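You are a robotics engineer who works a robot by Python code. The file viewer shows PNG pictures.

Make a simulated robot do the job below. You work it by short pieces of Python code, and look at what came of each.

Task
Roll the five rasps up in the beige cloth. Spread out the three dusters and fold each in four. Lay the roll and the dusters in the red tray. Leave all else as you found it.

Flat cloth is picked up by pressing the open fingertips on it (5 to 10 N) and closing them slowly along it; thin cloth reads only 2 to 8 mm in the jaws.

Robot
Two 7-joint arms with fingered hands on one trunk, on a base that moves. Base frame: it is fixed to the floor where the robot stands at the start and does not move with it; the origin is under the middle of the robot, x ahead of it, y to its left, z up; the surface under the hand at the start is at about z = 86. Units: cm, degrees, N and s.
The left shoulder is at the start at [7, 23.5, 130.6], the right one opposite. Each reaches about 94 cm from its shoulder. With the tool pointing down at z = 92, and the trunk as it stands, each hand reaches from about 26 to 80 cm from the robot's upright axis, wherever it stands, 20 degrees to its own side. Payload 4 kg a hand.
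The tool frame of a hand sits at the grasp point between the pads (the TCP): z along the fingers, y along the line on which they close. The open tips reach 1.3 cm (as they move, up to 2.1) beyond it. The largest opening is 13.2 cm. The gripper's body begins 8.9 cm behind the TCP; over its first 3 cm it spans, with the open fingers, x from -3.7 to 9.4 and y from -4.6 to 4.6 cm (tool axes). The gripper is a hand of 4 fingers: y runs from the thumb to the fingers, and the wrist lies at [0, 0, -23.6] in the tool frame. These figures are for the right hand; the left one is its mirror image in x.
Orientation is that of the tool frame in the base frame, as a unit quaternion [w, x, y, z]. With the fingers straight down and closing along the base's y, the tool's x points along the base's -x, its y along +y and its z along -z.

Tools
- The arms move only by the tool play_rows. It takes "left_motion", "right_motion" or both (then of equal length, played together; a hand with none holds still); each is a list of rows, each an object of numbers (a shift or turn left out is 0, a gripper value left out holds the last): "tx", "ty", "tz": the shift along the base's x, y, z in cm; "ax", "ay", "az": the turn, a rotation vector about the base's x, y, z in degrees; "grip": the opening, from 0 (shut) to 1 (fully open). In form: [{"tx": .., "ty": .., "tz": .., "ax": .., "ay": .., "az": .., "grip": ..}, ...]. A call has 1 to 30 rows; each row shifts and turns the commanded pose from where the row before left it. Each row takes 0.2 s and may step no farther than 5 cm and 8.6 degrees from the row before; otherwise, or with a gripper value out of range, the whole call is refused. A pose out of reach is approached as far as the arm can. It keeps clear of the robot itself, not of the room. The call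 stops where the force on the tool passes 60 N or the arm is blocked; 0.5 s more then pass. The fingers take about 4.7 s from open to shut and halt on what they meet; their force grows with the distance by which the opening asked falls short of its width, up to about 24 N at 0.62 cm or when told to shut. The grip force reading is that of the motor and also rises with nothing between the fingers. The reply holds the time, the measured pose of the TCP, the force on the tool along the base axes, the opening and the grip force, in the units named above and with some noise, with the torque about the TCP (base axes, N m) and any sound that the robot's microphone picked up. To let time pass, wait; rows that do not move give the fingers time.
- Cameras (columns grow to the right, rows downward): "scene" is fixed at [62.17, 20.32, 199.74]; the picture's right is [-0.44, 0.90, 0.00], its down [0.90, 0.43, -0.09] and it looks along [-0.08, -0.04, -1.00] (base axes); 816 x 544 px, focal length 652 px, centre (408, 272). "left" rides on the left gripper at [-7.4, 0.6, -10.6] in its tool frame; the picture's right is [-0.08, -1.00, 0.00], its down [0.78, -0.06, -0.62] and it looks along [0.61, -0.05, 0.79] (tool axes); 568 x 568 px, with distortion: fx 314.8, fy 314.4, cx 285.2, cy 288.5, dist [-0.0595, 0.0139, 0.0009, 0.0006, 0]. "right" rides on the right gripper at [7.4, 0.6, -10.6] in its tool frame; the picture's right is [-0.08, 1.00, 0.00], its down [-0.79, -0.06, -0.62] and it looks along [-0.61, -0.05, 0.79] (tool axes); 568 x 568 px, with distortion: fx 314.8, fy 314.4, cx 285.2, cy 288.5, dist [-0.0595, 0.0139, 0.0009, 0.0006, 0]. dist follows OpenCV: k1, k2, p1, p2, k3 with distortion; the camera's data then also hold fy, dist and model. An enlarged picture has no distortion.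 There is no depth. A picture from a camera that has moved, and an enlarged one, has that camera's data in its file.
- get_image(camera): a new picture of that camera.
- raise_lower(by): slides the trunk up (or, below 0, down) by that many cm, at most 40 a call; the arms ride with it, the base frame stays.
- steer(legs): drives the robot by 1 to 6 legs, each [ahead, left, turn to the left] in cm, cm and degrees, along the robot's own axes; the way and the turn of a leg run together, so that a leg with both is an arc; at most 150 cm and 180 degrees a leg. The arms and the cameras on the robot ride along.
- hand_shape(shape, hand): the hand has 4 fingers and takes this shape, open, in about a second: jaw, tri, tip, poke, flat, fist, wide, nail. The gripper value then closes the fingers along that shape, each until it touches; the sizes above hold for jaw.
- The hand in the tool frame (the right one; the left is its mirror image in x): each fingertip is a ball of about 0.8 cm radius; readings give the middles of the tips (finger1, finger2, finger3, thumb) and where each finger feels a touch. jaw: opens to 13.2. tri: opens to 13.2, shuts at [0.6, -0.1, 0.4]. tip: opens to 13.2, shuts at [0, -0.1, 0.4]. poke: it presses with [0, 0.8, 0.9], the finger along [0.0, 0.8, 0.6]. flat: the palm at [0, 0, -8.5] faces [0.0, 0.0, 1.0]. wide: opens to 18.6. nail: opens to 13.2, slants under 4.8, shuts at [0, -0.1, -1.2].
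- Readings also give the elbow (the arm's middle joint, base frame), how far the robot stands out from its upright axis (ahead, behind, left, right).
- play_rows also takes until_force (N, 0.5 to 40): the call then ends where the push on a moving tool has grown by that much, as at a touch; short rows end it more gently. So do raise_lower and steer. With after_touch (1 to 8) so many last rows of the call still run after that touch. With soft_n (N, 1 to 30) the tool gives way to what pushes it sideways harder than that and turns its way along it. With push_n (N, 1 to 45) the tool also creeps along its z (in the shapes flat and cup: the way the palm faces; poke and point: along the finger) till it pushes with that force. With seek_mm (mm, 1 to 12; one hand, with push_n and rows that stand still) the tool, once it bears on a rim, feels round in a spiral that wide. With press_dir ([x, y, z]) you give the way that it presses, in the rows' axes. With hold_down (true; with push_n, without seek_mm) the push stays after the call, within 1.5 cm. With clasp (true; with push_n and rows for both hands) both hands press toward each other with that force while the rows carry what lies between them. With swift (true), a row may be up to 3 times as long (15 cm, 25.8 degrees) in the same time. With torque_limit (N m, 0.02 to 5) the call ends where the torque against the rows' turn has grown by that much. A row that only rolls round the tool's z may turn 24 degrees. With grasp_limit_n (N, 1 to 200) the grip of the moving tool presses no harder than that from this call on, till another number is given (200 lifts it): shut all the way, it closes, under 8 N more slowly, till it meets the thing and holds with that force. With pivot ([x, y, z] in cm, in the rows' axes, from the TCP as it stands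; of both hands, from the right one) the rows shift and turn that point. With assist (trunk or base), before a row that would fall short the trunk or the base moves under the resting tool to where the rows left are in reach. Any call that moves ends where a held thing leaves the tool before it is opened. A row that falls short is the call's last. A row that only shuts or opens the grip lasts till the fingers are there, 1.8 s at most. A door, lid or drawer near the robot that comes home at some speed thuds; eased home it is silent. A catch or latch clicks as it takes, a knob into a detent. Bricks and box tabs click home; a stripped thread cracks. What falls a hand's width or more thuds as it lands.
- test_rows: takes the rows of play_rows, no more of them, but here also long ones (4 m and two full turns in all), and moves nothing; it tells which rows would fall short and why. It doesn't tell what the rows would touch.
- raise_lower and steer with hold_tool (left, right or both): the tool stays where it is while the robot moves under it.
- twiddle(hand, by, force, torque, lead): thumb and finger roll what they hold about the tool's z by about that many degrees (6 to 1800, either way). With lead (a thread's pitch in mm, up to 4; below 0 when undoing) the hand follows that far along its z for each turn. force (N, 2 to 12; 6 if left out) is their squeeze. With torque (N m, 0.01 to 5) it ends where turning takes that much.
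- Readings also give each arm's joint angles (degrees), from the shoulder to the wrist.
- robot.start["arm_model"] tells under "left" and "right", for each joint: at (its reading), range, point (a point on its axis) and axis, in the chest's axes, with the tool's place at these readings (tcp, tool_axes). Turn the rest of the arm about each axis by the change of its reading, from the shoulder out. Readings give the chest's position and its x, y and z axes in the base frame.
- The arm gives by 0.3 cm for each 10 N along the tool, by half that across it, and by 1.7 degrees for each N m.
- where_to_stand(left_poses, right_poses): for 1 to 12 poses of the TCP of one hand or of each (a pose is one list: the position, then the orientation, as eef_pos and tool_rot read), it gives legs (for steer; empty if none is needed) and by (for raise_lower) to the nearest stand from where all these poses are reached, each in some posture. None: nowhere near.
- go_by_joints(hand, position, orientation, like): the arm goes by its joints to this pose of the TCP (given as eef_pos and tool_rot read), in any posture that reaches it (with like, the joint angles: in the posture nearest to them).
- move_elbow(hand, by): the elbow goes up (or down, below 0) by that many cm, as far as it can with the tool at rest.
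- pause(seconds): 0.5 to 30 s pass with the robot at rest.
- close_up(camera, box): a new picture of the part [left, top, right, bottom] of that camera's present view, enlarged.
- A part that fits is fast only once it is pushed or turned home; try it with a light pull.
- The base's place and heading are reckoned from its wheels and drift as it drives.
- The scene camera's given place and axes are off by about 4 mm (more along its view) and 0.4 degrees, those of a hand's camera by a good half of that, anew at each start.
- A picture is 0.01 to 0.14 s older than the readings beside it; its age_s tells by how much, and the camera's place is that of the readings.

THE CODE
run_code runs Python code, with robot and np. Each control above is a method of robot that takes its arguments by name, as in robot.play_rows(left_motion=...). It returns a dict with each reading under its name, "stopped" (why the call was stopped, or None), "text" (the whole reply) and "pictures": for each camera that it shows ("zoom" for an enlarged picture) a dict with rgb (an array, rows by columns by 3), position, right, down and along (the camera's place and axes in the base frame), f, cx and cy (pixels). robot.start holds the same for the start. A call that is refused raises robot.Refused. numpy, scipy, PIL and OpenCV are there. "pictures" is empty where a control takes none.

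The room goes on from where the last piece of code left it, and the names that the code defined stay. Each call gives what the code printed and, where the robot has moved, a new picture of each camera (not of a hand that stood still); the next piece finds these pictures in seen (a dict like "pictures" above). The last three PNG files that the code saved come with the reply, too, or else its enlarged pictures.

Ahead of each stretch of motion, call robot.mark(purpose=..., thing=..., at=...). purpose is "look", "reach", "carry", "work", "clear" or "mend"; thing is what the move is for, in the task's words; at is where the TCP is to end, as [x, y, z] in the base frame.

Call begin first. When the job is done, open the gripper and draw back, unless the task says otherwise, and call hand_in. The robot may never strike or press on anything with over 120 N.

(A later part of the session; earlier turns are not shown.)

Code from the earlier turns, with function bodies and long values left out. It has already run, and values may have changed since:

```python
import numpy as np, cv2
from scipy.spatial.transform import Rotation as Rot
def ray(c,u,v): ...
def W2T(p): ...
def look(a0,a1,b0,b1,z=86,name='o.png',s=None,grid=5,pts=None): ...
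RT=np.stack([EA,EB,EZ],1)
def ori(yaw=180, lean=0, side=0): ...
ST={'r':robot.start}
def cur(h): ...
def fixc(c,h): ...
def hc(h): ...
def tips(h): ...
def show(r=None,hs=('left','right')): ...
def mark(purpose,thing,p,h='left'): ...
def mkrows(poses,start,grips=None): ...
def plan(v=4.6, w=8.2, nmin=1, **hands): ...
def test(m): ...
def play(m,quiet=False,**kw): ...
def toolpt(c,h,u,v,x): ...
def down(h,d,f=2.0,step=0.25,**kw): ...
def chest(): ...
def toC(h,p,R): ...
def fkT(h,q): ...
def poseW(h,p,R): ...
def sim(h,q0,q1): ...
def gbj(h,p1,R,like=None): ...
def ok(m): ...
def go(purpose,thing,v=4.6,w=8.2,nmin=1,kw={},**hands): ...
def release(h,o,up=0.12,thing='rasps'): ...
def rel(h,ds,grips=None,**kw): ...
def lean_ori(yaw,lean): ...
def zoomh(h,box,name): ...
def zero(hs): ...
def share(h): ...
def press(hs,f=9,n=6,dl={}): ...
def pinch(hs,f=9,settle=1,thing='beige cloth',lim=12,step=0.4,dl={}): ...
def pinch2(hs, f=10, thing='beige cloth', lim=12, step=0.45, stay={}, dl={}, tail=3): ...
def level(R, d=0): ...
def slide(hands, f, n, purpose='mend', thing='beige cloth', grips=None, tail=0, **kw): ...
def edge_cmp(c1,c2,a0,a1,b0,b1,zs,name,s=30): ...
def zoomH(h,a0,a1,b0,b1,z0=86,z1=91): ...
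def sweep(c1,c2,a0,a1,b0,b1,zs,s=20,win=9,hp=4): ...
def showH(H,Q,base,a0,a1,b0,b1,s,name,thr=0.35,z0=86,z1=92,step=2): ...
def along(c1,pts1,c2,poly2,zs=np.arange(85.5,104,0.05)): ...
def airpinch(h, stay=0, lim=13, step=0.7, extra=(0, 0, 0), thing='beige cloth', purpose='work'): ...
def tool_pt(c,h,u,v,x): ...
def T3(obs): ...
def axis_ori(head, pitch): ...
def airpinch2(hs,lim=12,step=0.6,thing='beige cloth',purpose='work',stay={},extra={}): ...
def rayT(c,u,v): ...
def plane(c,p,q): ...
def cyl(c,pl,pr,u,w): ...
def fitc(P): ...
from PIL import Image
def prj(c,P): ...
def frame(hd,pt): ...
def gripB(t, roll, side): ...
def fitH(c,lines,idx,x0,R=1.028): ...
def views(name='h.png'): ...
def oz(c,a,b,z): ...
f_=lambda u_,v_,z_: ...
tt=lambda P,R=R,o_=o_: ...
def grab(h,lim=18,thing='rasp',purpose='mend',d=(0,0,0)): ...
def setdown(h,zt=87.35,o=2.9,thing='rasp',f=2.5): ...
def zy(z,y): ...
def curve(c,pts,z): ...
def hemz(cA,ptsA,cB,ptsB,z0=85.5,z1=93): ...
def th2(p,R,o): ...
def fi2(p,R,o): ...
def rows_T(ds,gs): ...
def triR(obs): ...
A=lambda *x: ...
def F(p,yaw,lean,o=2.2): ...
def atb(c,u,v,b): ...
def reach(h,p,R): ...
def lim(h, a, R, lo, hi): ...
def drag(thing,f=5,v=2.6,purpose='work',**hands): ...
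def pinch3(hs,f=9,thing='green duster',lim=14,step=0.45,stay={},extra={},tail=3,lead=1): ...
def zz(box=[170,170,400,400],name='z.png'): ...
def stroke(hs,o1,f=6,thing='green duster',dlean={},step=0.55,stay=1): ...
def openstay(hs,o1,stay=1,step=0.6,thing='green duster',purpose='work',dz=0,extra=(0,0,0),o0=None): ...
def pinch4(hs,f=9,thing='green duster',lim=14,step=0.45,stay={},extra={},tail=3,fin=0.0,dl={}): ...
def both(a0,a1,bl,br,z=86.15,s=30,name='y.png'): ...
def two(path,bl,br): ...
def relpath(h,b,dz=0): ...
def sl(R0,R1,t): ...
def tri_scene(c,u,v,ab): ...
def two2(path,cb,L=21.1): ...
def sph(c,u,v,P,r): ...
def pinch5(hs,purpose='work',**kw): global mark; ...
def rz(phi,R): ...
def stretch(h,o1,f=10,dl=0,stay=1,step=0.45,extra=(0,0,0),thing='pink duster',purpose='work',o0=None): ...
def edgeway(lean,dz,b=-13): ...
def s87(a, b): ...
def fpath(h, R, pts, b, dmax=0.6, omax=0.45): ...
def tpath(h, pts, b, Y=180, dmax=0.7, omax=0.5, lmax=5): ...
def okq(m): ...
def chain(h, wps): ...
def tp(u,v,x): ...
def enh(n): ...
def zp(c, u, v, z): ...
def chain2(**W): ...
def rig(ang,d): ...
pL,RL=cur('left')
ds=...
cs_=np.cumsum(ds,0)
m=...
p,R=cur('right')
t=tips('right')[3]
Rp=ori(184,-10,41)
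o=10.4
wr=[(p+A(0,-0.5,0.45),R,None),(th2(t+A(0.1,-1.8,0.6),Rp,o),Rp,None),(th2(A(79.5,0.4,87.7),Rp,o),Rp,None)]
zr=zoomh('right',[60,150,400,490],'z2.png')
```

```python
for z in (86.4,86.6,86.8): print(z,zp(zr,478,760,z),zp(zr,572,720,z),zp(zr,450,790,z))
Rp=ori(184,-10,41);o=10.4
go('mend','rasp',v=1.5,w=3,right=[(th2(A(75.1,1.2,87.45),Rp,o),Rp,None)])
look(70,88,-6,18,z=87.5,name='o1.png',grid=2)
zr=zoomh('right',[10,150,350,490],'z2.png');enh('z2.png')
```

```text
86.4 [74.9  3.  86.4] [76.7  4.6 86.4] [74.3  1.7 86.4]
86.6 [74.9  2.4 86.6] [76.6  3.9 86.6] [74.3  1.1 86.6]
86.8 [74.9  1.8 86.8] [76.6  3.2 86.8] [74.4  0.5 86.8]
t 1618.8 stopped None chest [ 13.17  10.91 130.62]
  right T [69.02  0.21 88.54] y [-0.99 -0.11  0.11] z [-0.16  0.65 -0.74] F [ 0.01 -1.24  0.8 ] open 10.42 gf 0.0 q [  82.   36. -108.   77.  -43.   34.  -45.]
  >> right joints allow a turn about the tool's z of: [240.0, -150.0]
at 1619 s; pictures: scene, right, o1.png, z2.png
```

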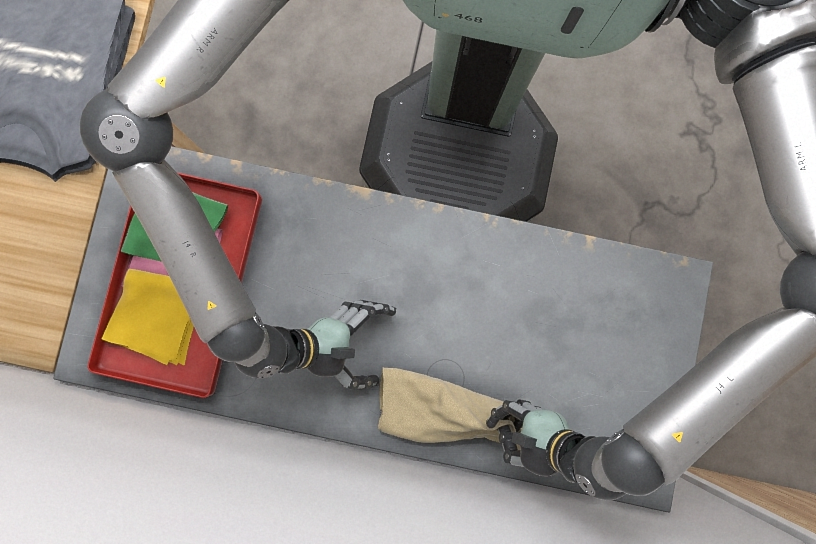

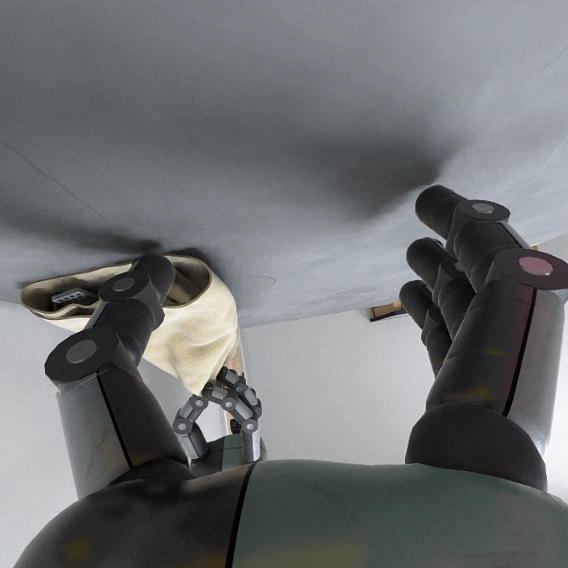

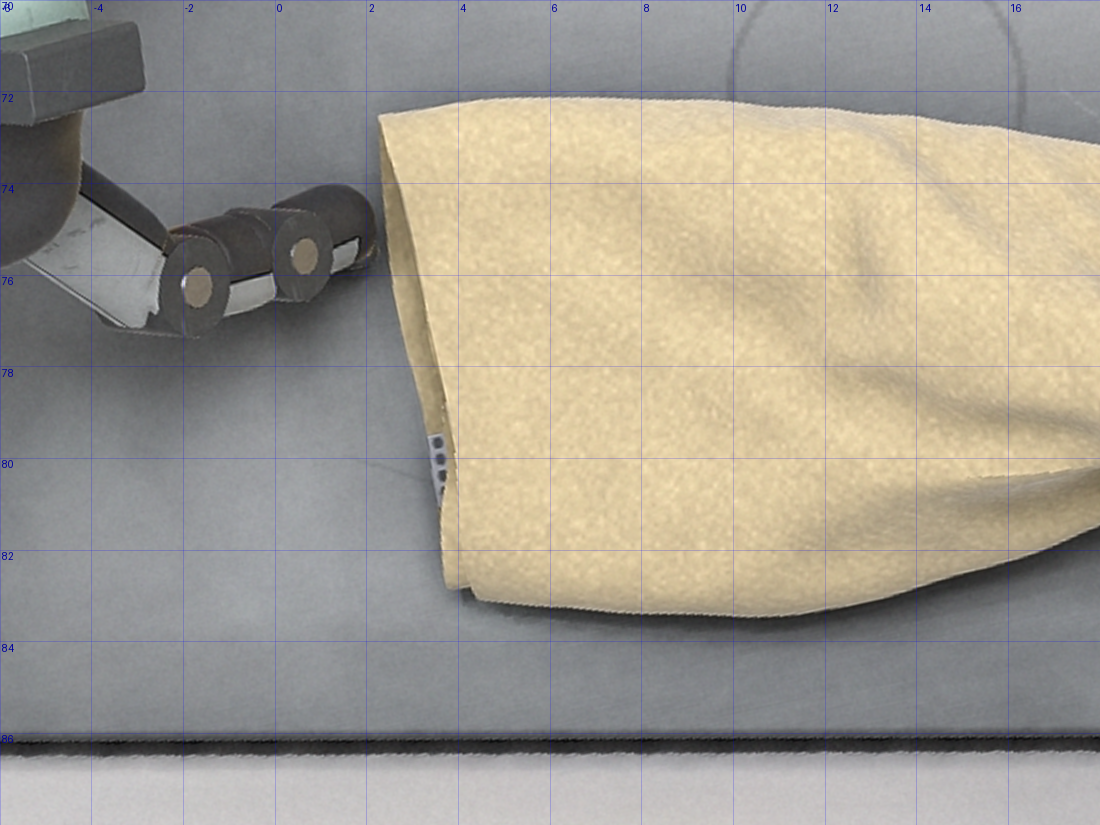

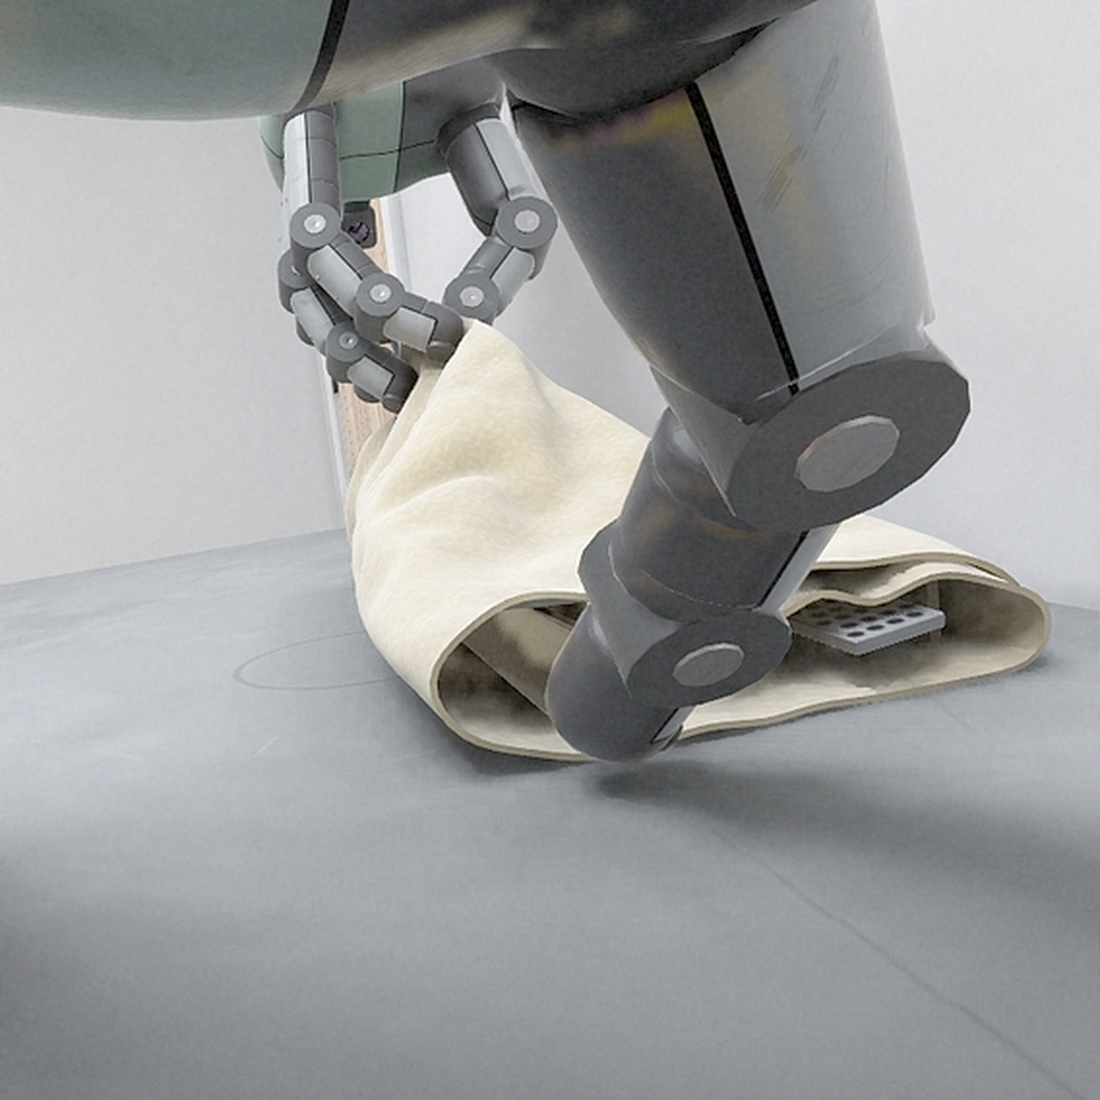

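```python
print(tri_scene(zr,(1100-900)*568/1100,(1100-632)*568/1100,(80.3,3.35)))
go('mend','rasp',v=0.5,w=3,kw=dict(until_force=4),right=[(th2(A(75.15,2.2,87.65),Rp,o),Rp,None),(th2(A(75.3,4.1,87.65),Rp,o),Rp,None)])
zr=zoomh('right',[10,150,350,490],'z1.png');enh('z1.png')
go('mend','rasp',v=1.3,w=3,right=[(th2(A(75.3,1.4,87.65),Rp,o),Rp,None),(th2(A(78,0.9,87.6),Rp,o),Rp,None),(th2(A(80.3,1.9,87.5),Rp,o),Rp,None)])
look(70,88,-6,18,z=87.5,name='o1.png',grid=2)
zr=zoomh('right',[60,150,400,490],'z2.png');enh('z2.png')
```

```text
(array([79.98,  3.46, 87.23]), array([80.13,  3.37, 87.25]))
t 1620.8 stopped None chest [ 13.2   10.92 130.62]
  right T [69.33  3.16 88.59] y [-0.99 -0.11  0.11] z [-0.15  0.65 -0.74] F [-0.37 -1.97  0.3 ] open 10.35 gf 0.0 q [  81.   34. -107.   77.  -43.   32.  -43.]
  >> right_touch: [-, -, -, [-0.58, -6.64, 0.99]] | right joints allow a turn about the tool's z of: [240.0, -150.0]
t 1623.1 stopped None chest [ 13.22  10.95 130.62]
  right T [74.26  1.01 88.52] y [-0.99 -0.12  0.12] z [-0.16  0.65 -0.74] F [-0.21 -0.87  0.5 ] open 10.44 gf 0.1 q [  82.   26. -111.   60.  -45.   44.  -49.]
  >> right joints allow a turn about the tool's z of: [250.0, -160.0]
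at 1623 s; pictures: scene, right, z1.png, o1.png, z2.png
```

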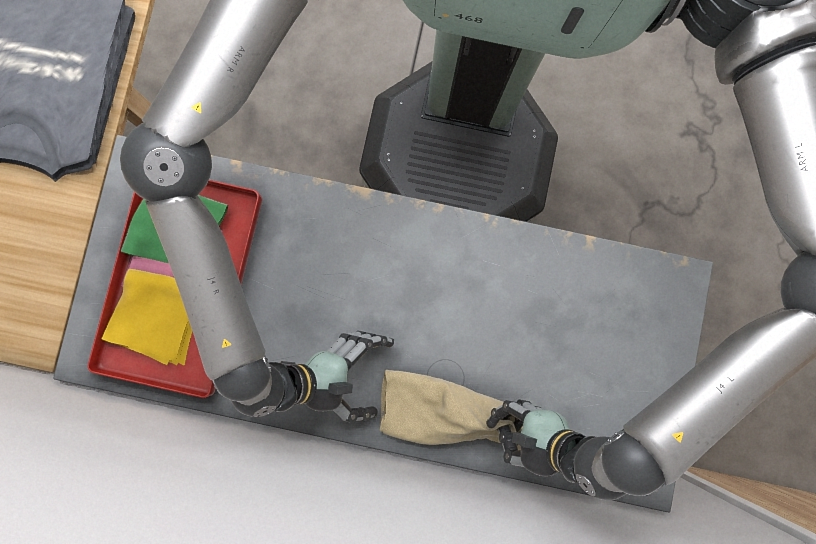

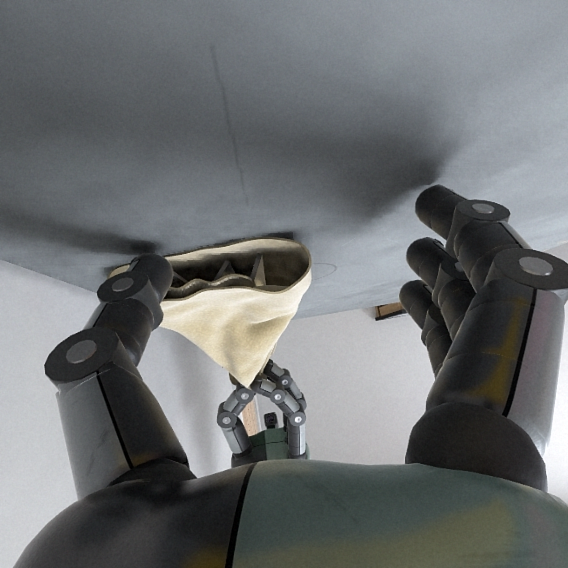

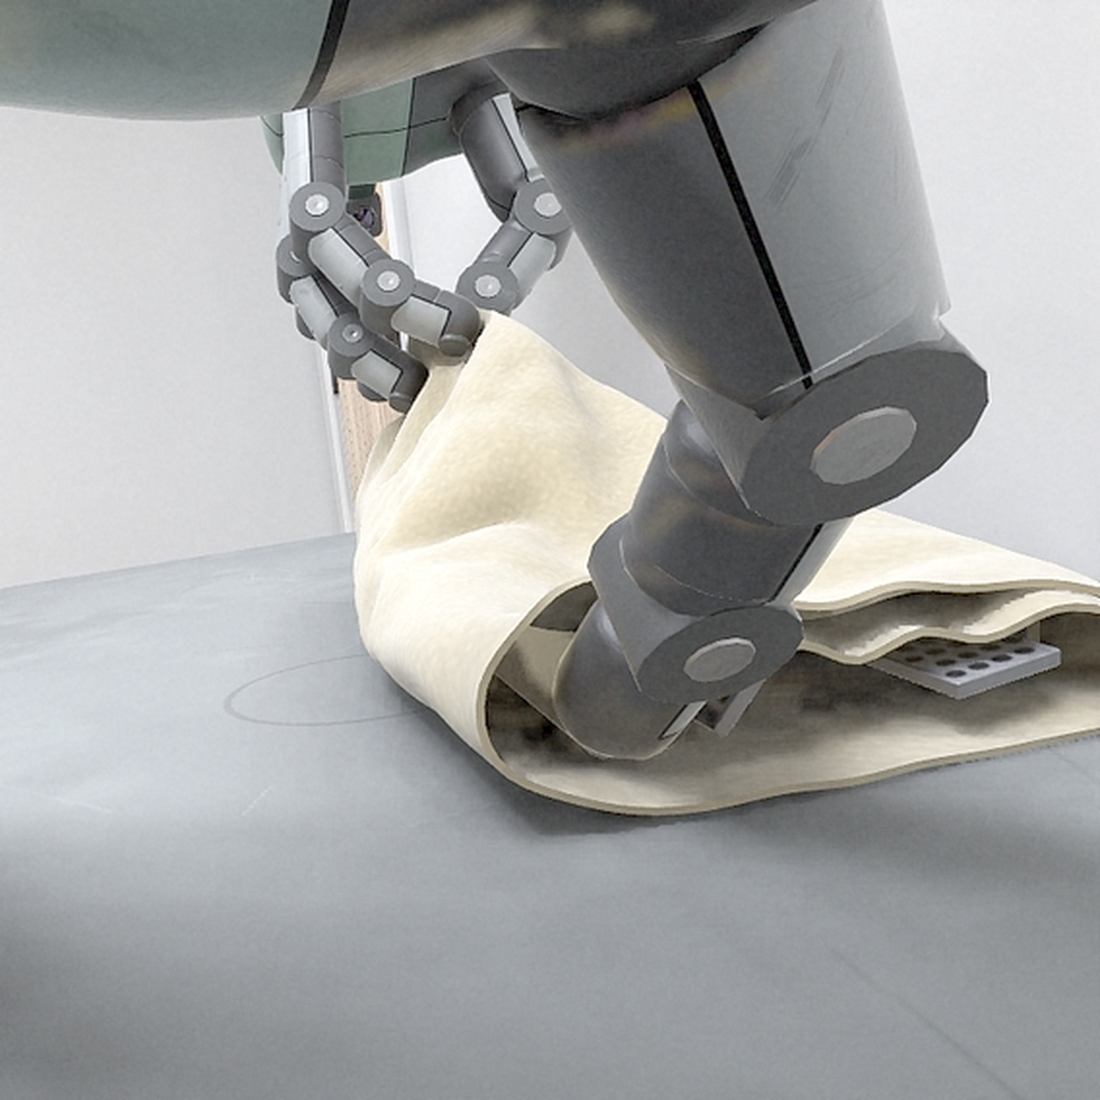

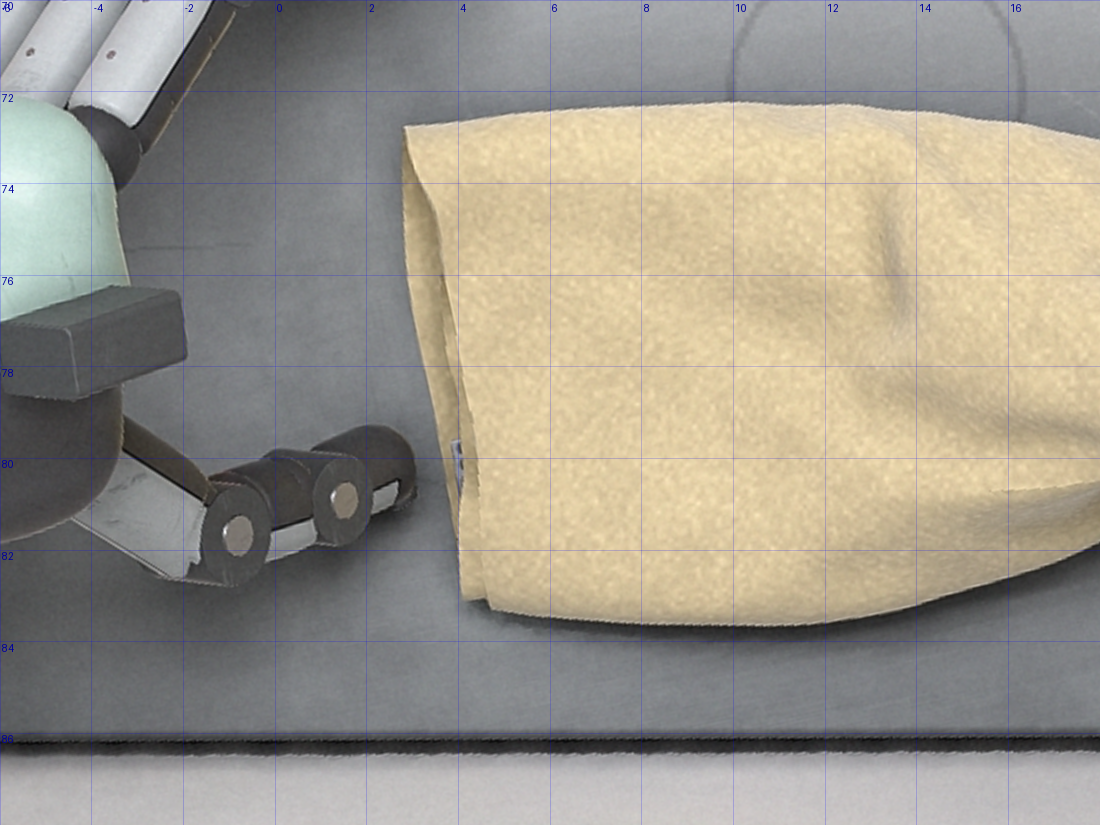

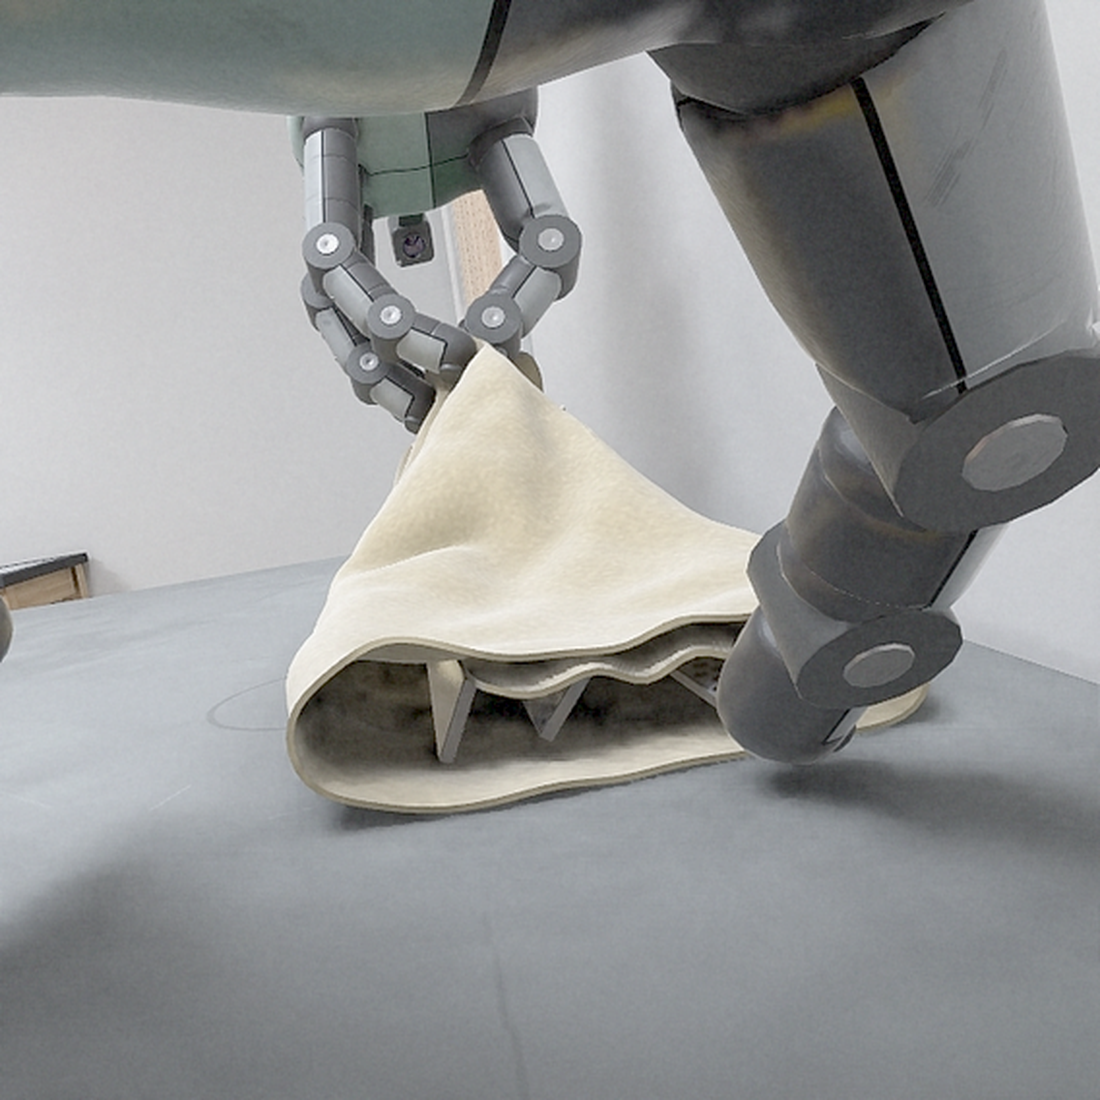

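```python
go('mend','rasp',v=0.5,w=3,kw=dict(until_force=4),right=[(th2(A(80.35,3.0,87.45),Rp,o),Rp,None),(th2(A(80.0,5.4,87.5),Rp,o),Rp,None)])
zr=zoomh('right',[10,150,350,490],'z1.png');enh('z1.png')
go('mend','rasp',v=1.3,w=3,right=[(th2(A(80.0,2.8,87.6),Rp,o),Rp,None),(th2(A(81.5,-1.0,88.8),Rp,o),Rp,None)])
look(70,88,-6,32,z=87.5,name='o1.png',grid=2)
zr=zoomh('right',[130,180,360,410],'z2.png');enh('z2.png')
```

```text
t 1625.4 stopped None chest [ 13.22  10.95 130.63]
  right T [74.03  4.43 88.43] y [-0.99 -0.12  0.12] z [-0.16  0.65 -0.74] F [-0.3  -2.09  1.1 ] open 10.35 gf 0.1 q [  81.   24. -109.   61.  -44.   41.  -46.]
  >> right_touch: [-, -, -, [-0.62, -6.28, 1.01]] | right joints allow a turn about the tool's z of: [250.0, -160.0]
t 1627.3 stopped None chest [ 13.23  10.92 130.63]
  right T [75.48 -1.94 89.82] y [-0.99 -0.11  0.11] z [-0.15  0.66 -0.74] F [-0.84 -0.52  1.3 ] open 10.4 gf 0.1 q [  84.   28. -112.   58.  -46.   47.  -51.]
  >> right joints allow a turn about the tool's z of: [250.0, -150.0]
at 1627 s; pictures: scene, right, z1.png, o1.png, z2.png
```

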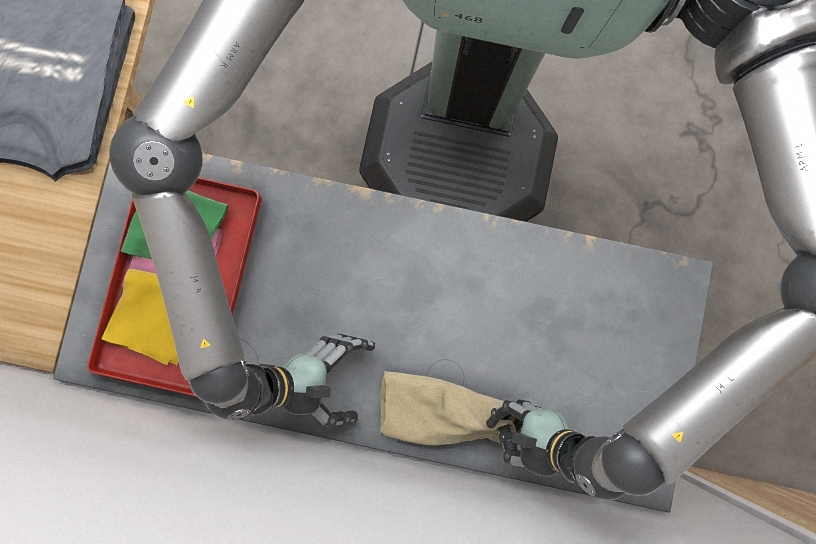

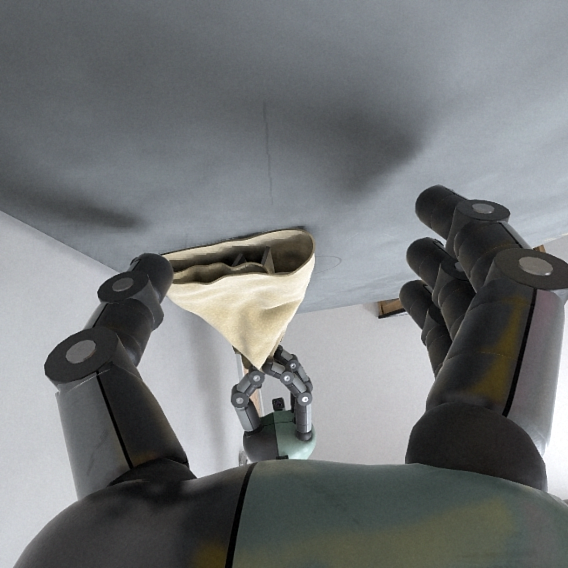

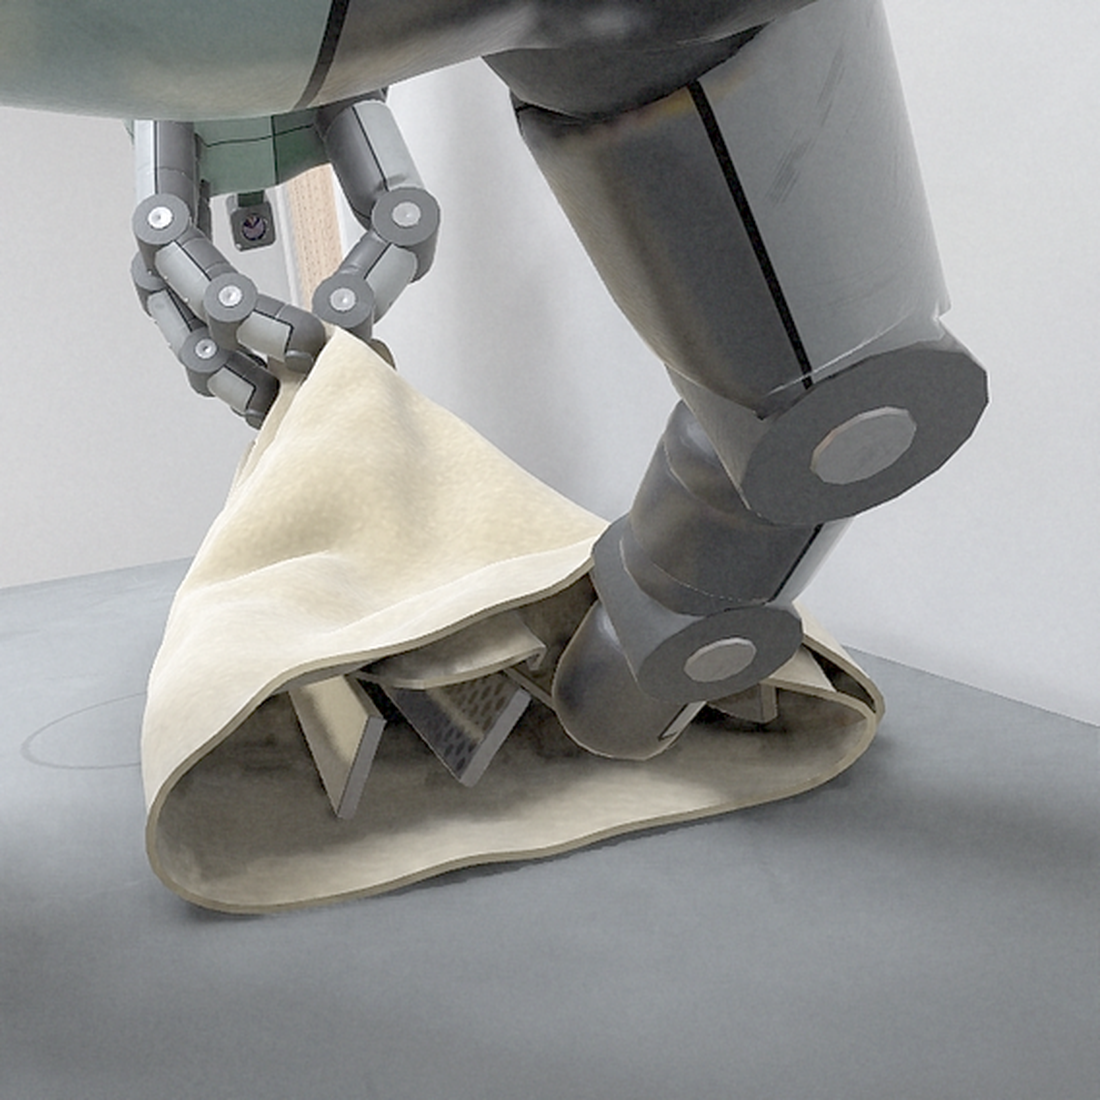

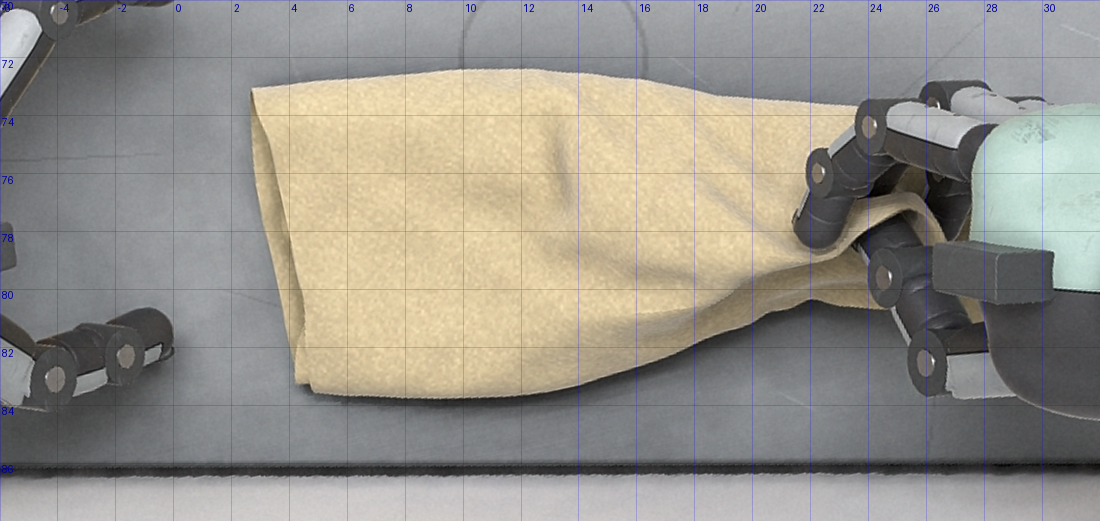

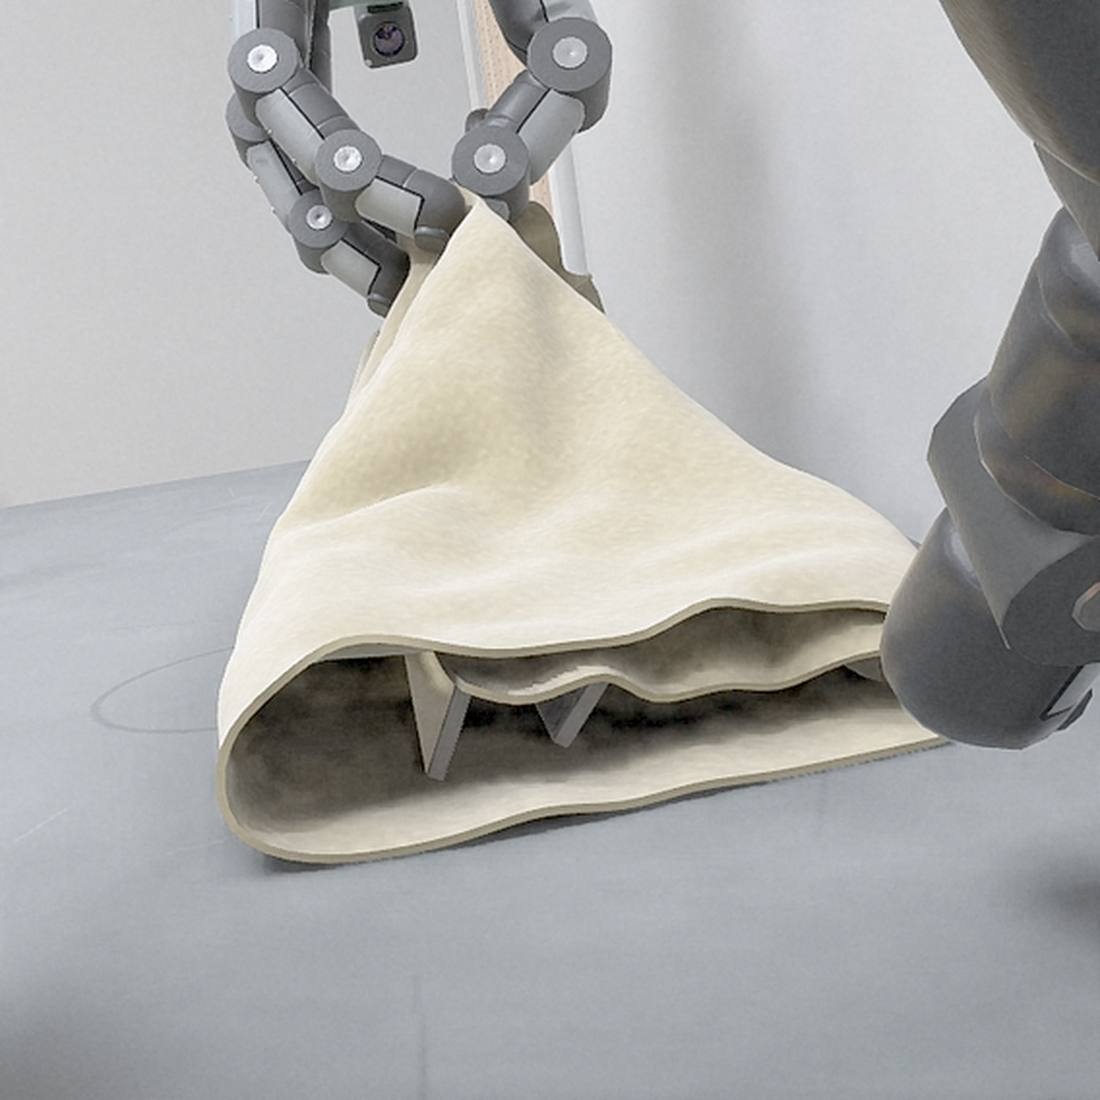

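```python
def zb(c,u,v,b):
    k=c['rgb'].shape[0]/1100;o,d=ray(c,(1100-u)*k,(1100-v)*k);o=W2T(o);d=RT.T@d;return (o+d*(b-o[1])/d[1]).round(2)
print('outer',[zb(zr,u,v,b) for u,v,b in [(370,640,3.3),(500,655,3.8),(640,640,4.1),(720,603,4.4),(800,610,4.5),(880,605,4.5)]])
print('inner',[zb(zr,u,v,b) for u,v,b in [(500,698,3.8),(600,672,3.9),(680,698,4.0),(760,690,4.2),(860,657,4.3)]])
print('bottom',[zb(zr,u,v,b) for u,v,b in [(320,860,2.8),(600,806,3.4),(800,770,3.9)]])
look(72,86,0,12,z=88.5,name='o1.png',grid=1)
```

```text
outer [array([75.23,  3.3 , 88.78]), array([76.8 ,  3.8 , 88.22]), array([78.61,  4.1 , 88.08]), array([79.73,  4.4 , 88.35]), array([80.75,  4.5 , 88.08]), array([81.78,  4.5 , 87.99])]
inner [array([76.72,  3.8 , 87.66]), array([78.04,  3.9 , 87.79]), array([79.01,  4.  , 87.27]), array([80.07,  4.2 , 87.17]), array([81.4 ,  4.3 , 87.39])]
bottom [array([74.2 ,  2.8 , 86.19]), array([77.77,  3.4 , 86.18]), array([80.41,  3.9 , 86.12])]
at 1627 s; pictures: o1.png
```

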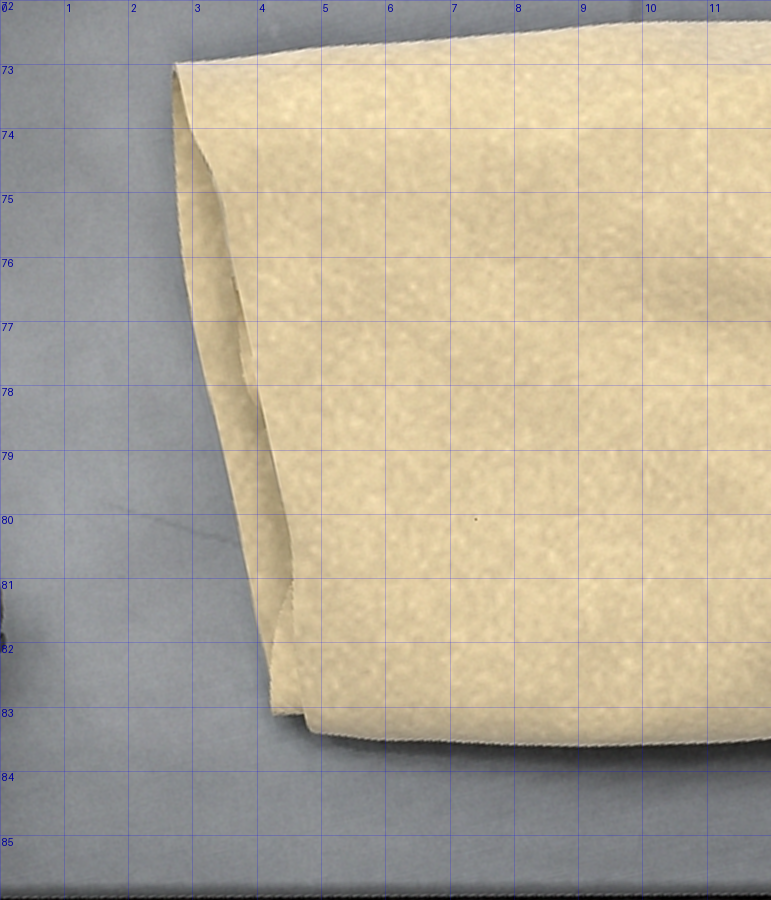

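```python
Rp=ori(184,-10,47);o=10.4
wr=[(th2(A(80.0,1.5,88.0),Rp,o),Rp,None),(th2(A(79.9,3.2,87.78),Rp,o),Rp,None),(th2(A(79.9,4.0,87.8),Rp,o),Rp,None),(th2(A(79.9,4.7,88.1),Rp,o),Rp,None),(th2(A(79.9,5.5,88.8),Rp,o),Rp,None),(th2(A(79.8,6.0,89.6),Rp,o),Rp,None)]
print([(wr[1][0]+Rp@np.array(x)).round(1) for x in [(2.3,6,0.5),(9.4,0.6,-8.9),(0,0,-23.6)]])
go('mend','beige cloth',v=0.6,w=3,kw=dict(until_force=4),right=wr)
look(70,88,-4,16,z=89,name='o1.png',grid=2)
zr=zoomh('right',[10,150,350,490],'z2.png');enh('z2.png')
```

```text
[array([67.9,  0.3, 87.3]), array([ 74.7, -10.7,  87.8]), array([ 77.5, -15. , 104.5])]
t 1631.3 stopped None chest [ 13.22  10.94 130.63]
  right T [73.79  5.01 90.5 ] y [-0.99 -0.12  0.1 ] z [-0.15  0.72 -0.67] F [ 0.18 -1.38  1.  ] open 10.4 gf 0.1 q [  80.   28. -105.   64.  -43.   42.  -46.]
  >> right joints allow a turn about the tool's z of: [250.0, -160.0]
at 1631 s; pictures: scene, right, o1.png, z2.png
```

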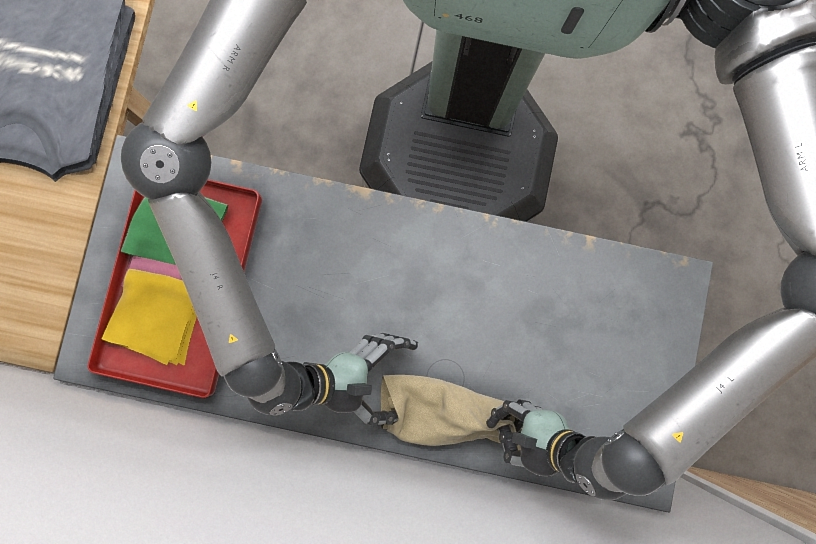

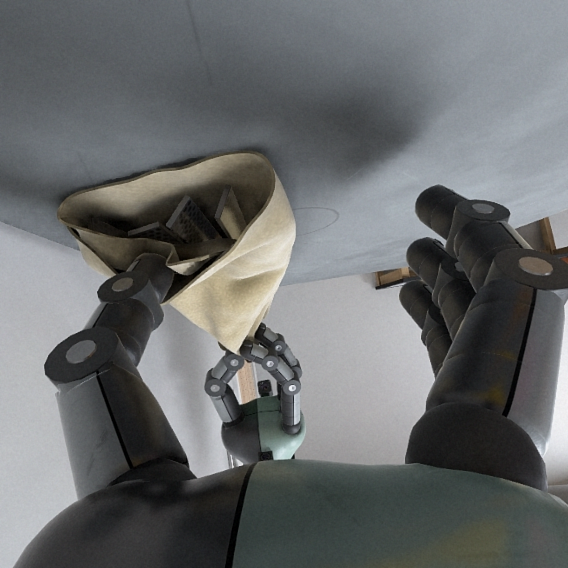

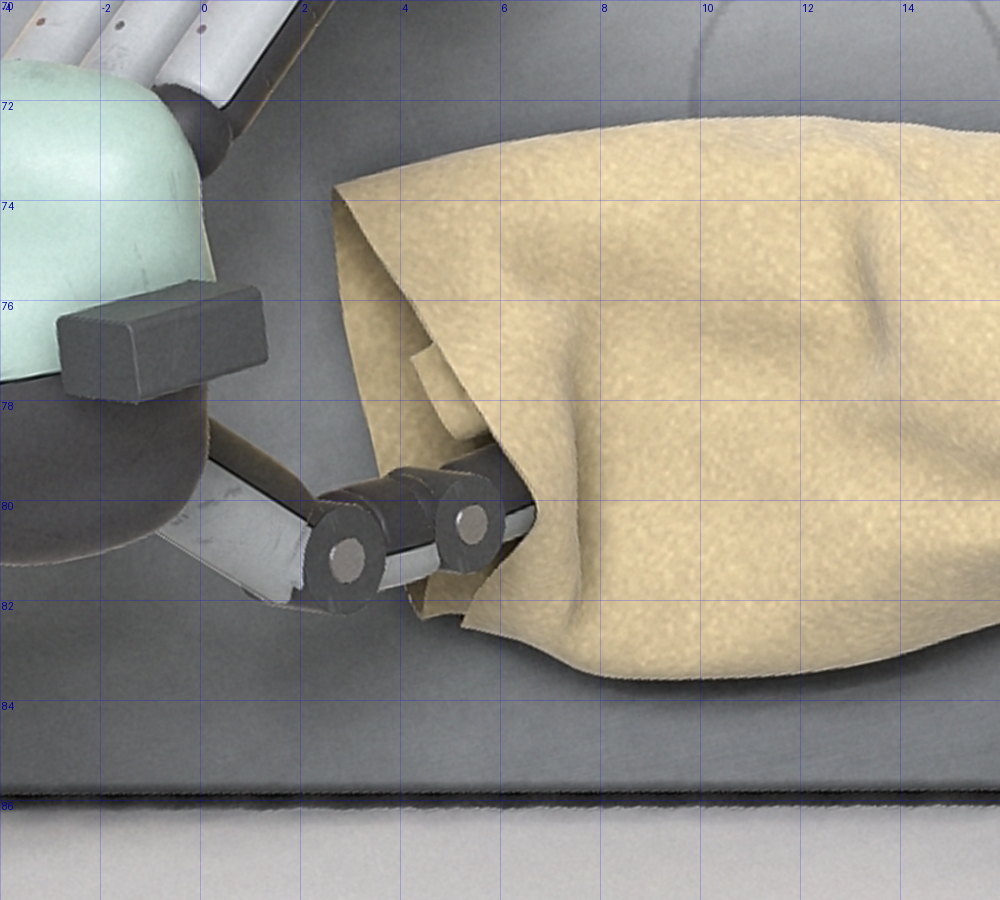

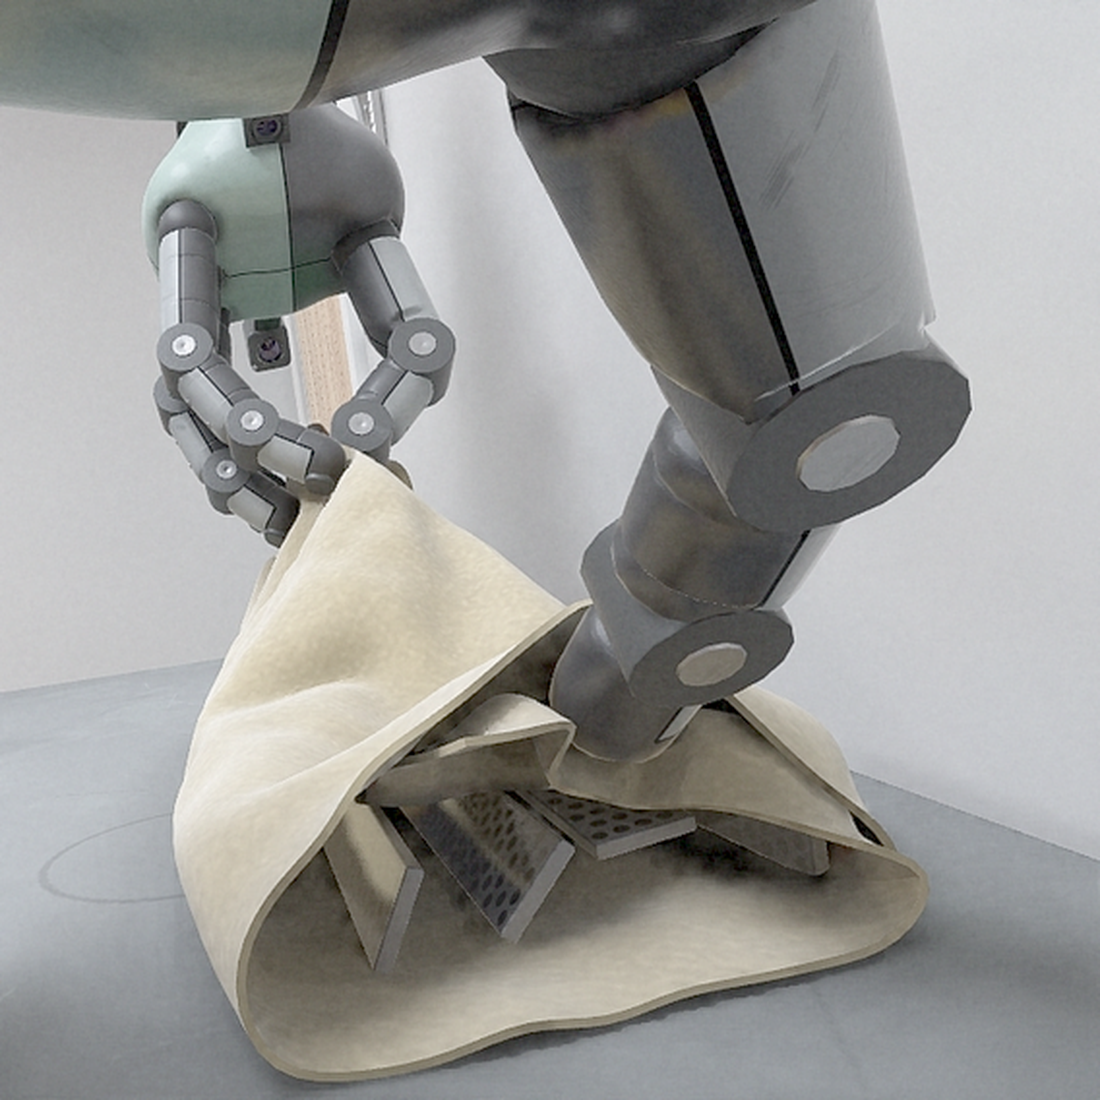

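```python
def oriz(psi,inc,rho,s=1):
    # tool z toward s*b (heading psi toward +a), inc from straight down; rho: 0 = fingers toward -a, 90 = fingers above
    z=np.array([np.sin(np.radians(inc))*np.sin(np.radians(psi)),s*np.sin(np.radians(inc))*np.cos(np.radians(psi)),-np.cos(np.radians(inc))])
    h=np.array([-np.cos(np.radians(psi)),s*np.sin(np.radians(psi)),0]);u=np.cross(h,z);u=u*np.sign(u[2])
    y=np.cos(np.radians(rho))*h+np.sin(np.radians(rho))*u;return np.stack([np.cross(y,z),y,z],1)
def thway(h,keys,dmax=0.6,wmax=5,omax=0.5):
    # keys: (thumb tip, R, opening); grip is interpolated row by row
    p0,R0=cur(h);K=[(tips(h)[3],R0,max(0.3,ST['r'][h+'_opening']))]+list(keys);poses=[];g=[]
    for k0,k1 in zip(K[:-1],K[1:]):
        rv=Rot.from_matrix(k1[1]@k0[1].T).as_rotvec()
        n=int(np.ceil(max(np.linalg.norm(k1[0]-k0[0])/dmax,abs(k1[2]-k0[2])/omax,np.degrees(np.linalg.norm(rv))/wmax,1)))
        for i in range(1,n+1):
            u=i/n;R=Rot.from_rotvec(rv*u).as_matrix()@k0[1];o=k0[2]+(k1[2]-k0[2])*u
            poses.append((th2(k0[0]+(k1[0]-k0[0])*u,R,o),R));g.append(float(max(o,1.3)) if o>0.35 else None)
    return {h+'_motion':mkrows(poses,cur(h),g)},poses
R1=oriz(6,50,58)
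m,ps=thway('right',[(A(79.6,6.2,90.0),oriz(-2,49,35),7.0),(A(79.3,6.9,90.3),R1,3.6)])
print(len(ps),okq(m),[(ps[-1][0]+R1@np.array(x)).round(1) for x in [(2.3,2.6,0.5),(0,2.6,0.5),(9.4,0.6,-8.9),(-6.3,0,-13),(0,0,-23.6)]])
if okq(m) is True:
    mark('mend','beige cloth',ps[-1][0],'right');play(m,grasp_limit_n=12)
    look(70,88,-4,16,z=90,name='o1.png',grid=2)
    r_=hc('right');Image.fromarray(r_['rgb']).rotate(180).resize((1000,1000),Image.LANCZOS).save('z2.png')
```

```text
14 True [array([74.8,  9.6, 92.8]), array([76.8, 10.2, 93.7]), array([68.7, -0.5, 94.6]), array([ 82.5,  -0.1, 103.3]), array([ 76.1,  -9.7, 107.5])]
t 1634.6 stopped None chest [ 13.22  10.95 130.63]
  right T [77.96  8.2  92.26] y [-0.47  0.6   0.65] z [ 0.08  0.76 -0.64] F [-0.04 -1.02  0.4 ] open 3.72 gf 4.2 q [ 68.  29. -80.  68. -48.  21.  11.]
  >> right joints allow a turn about the tool's z of: [190.0, -230.0]
at 1635 s; pictures: scene, right, o1.png, z2.png
```

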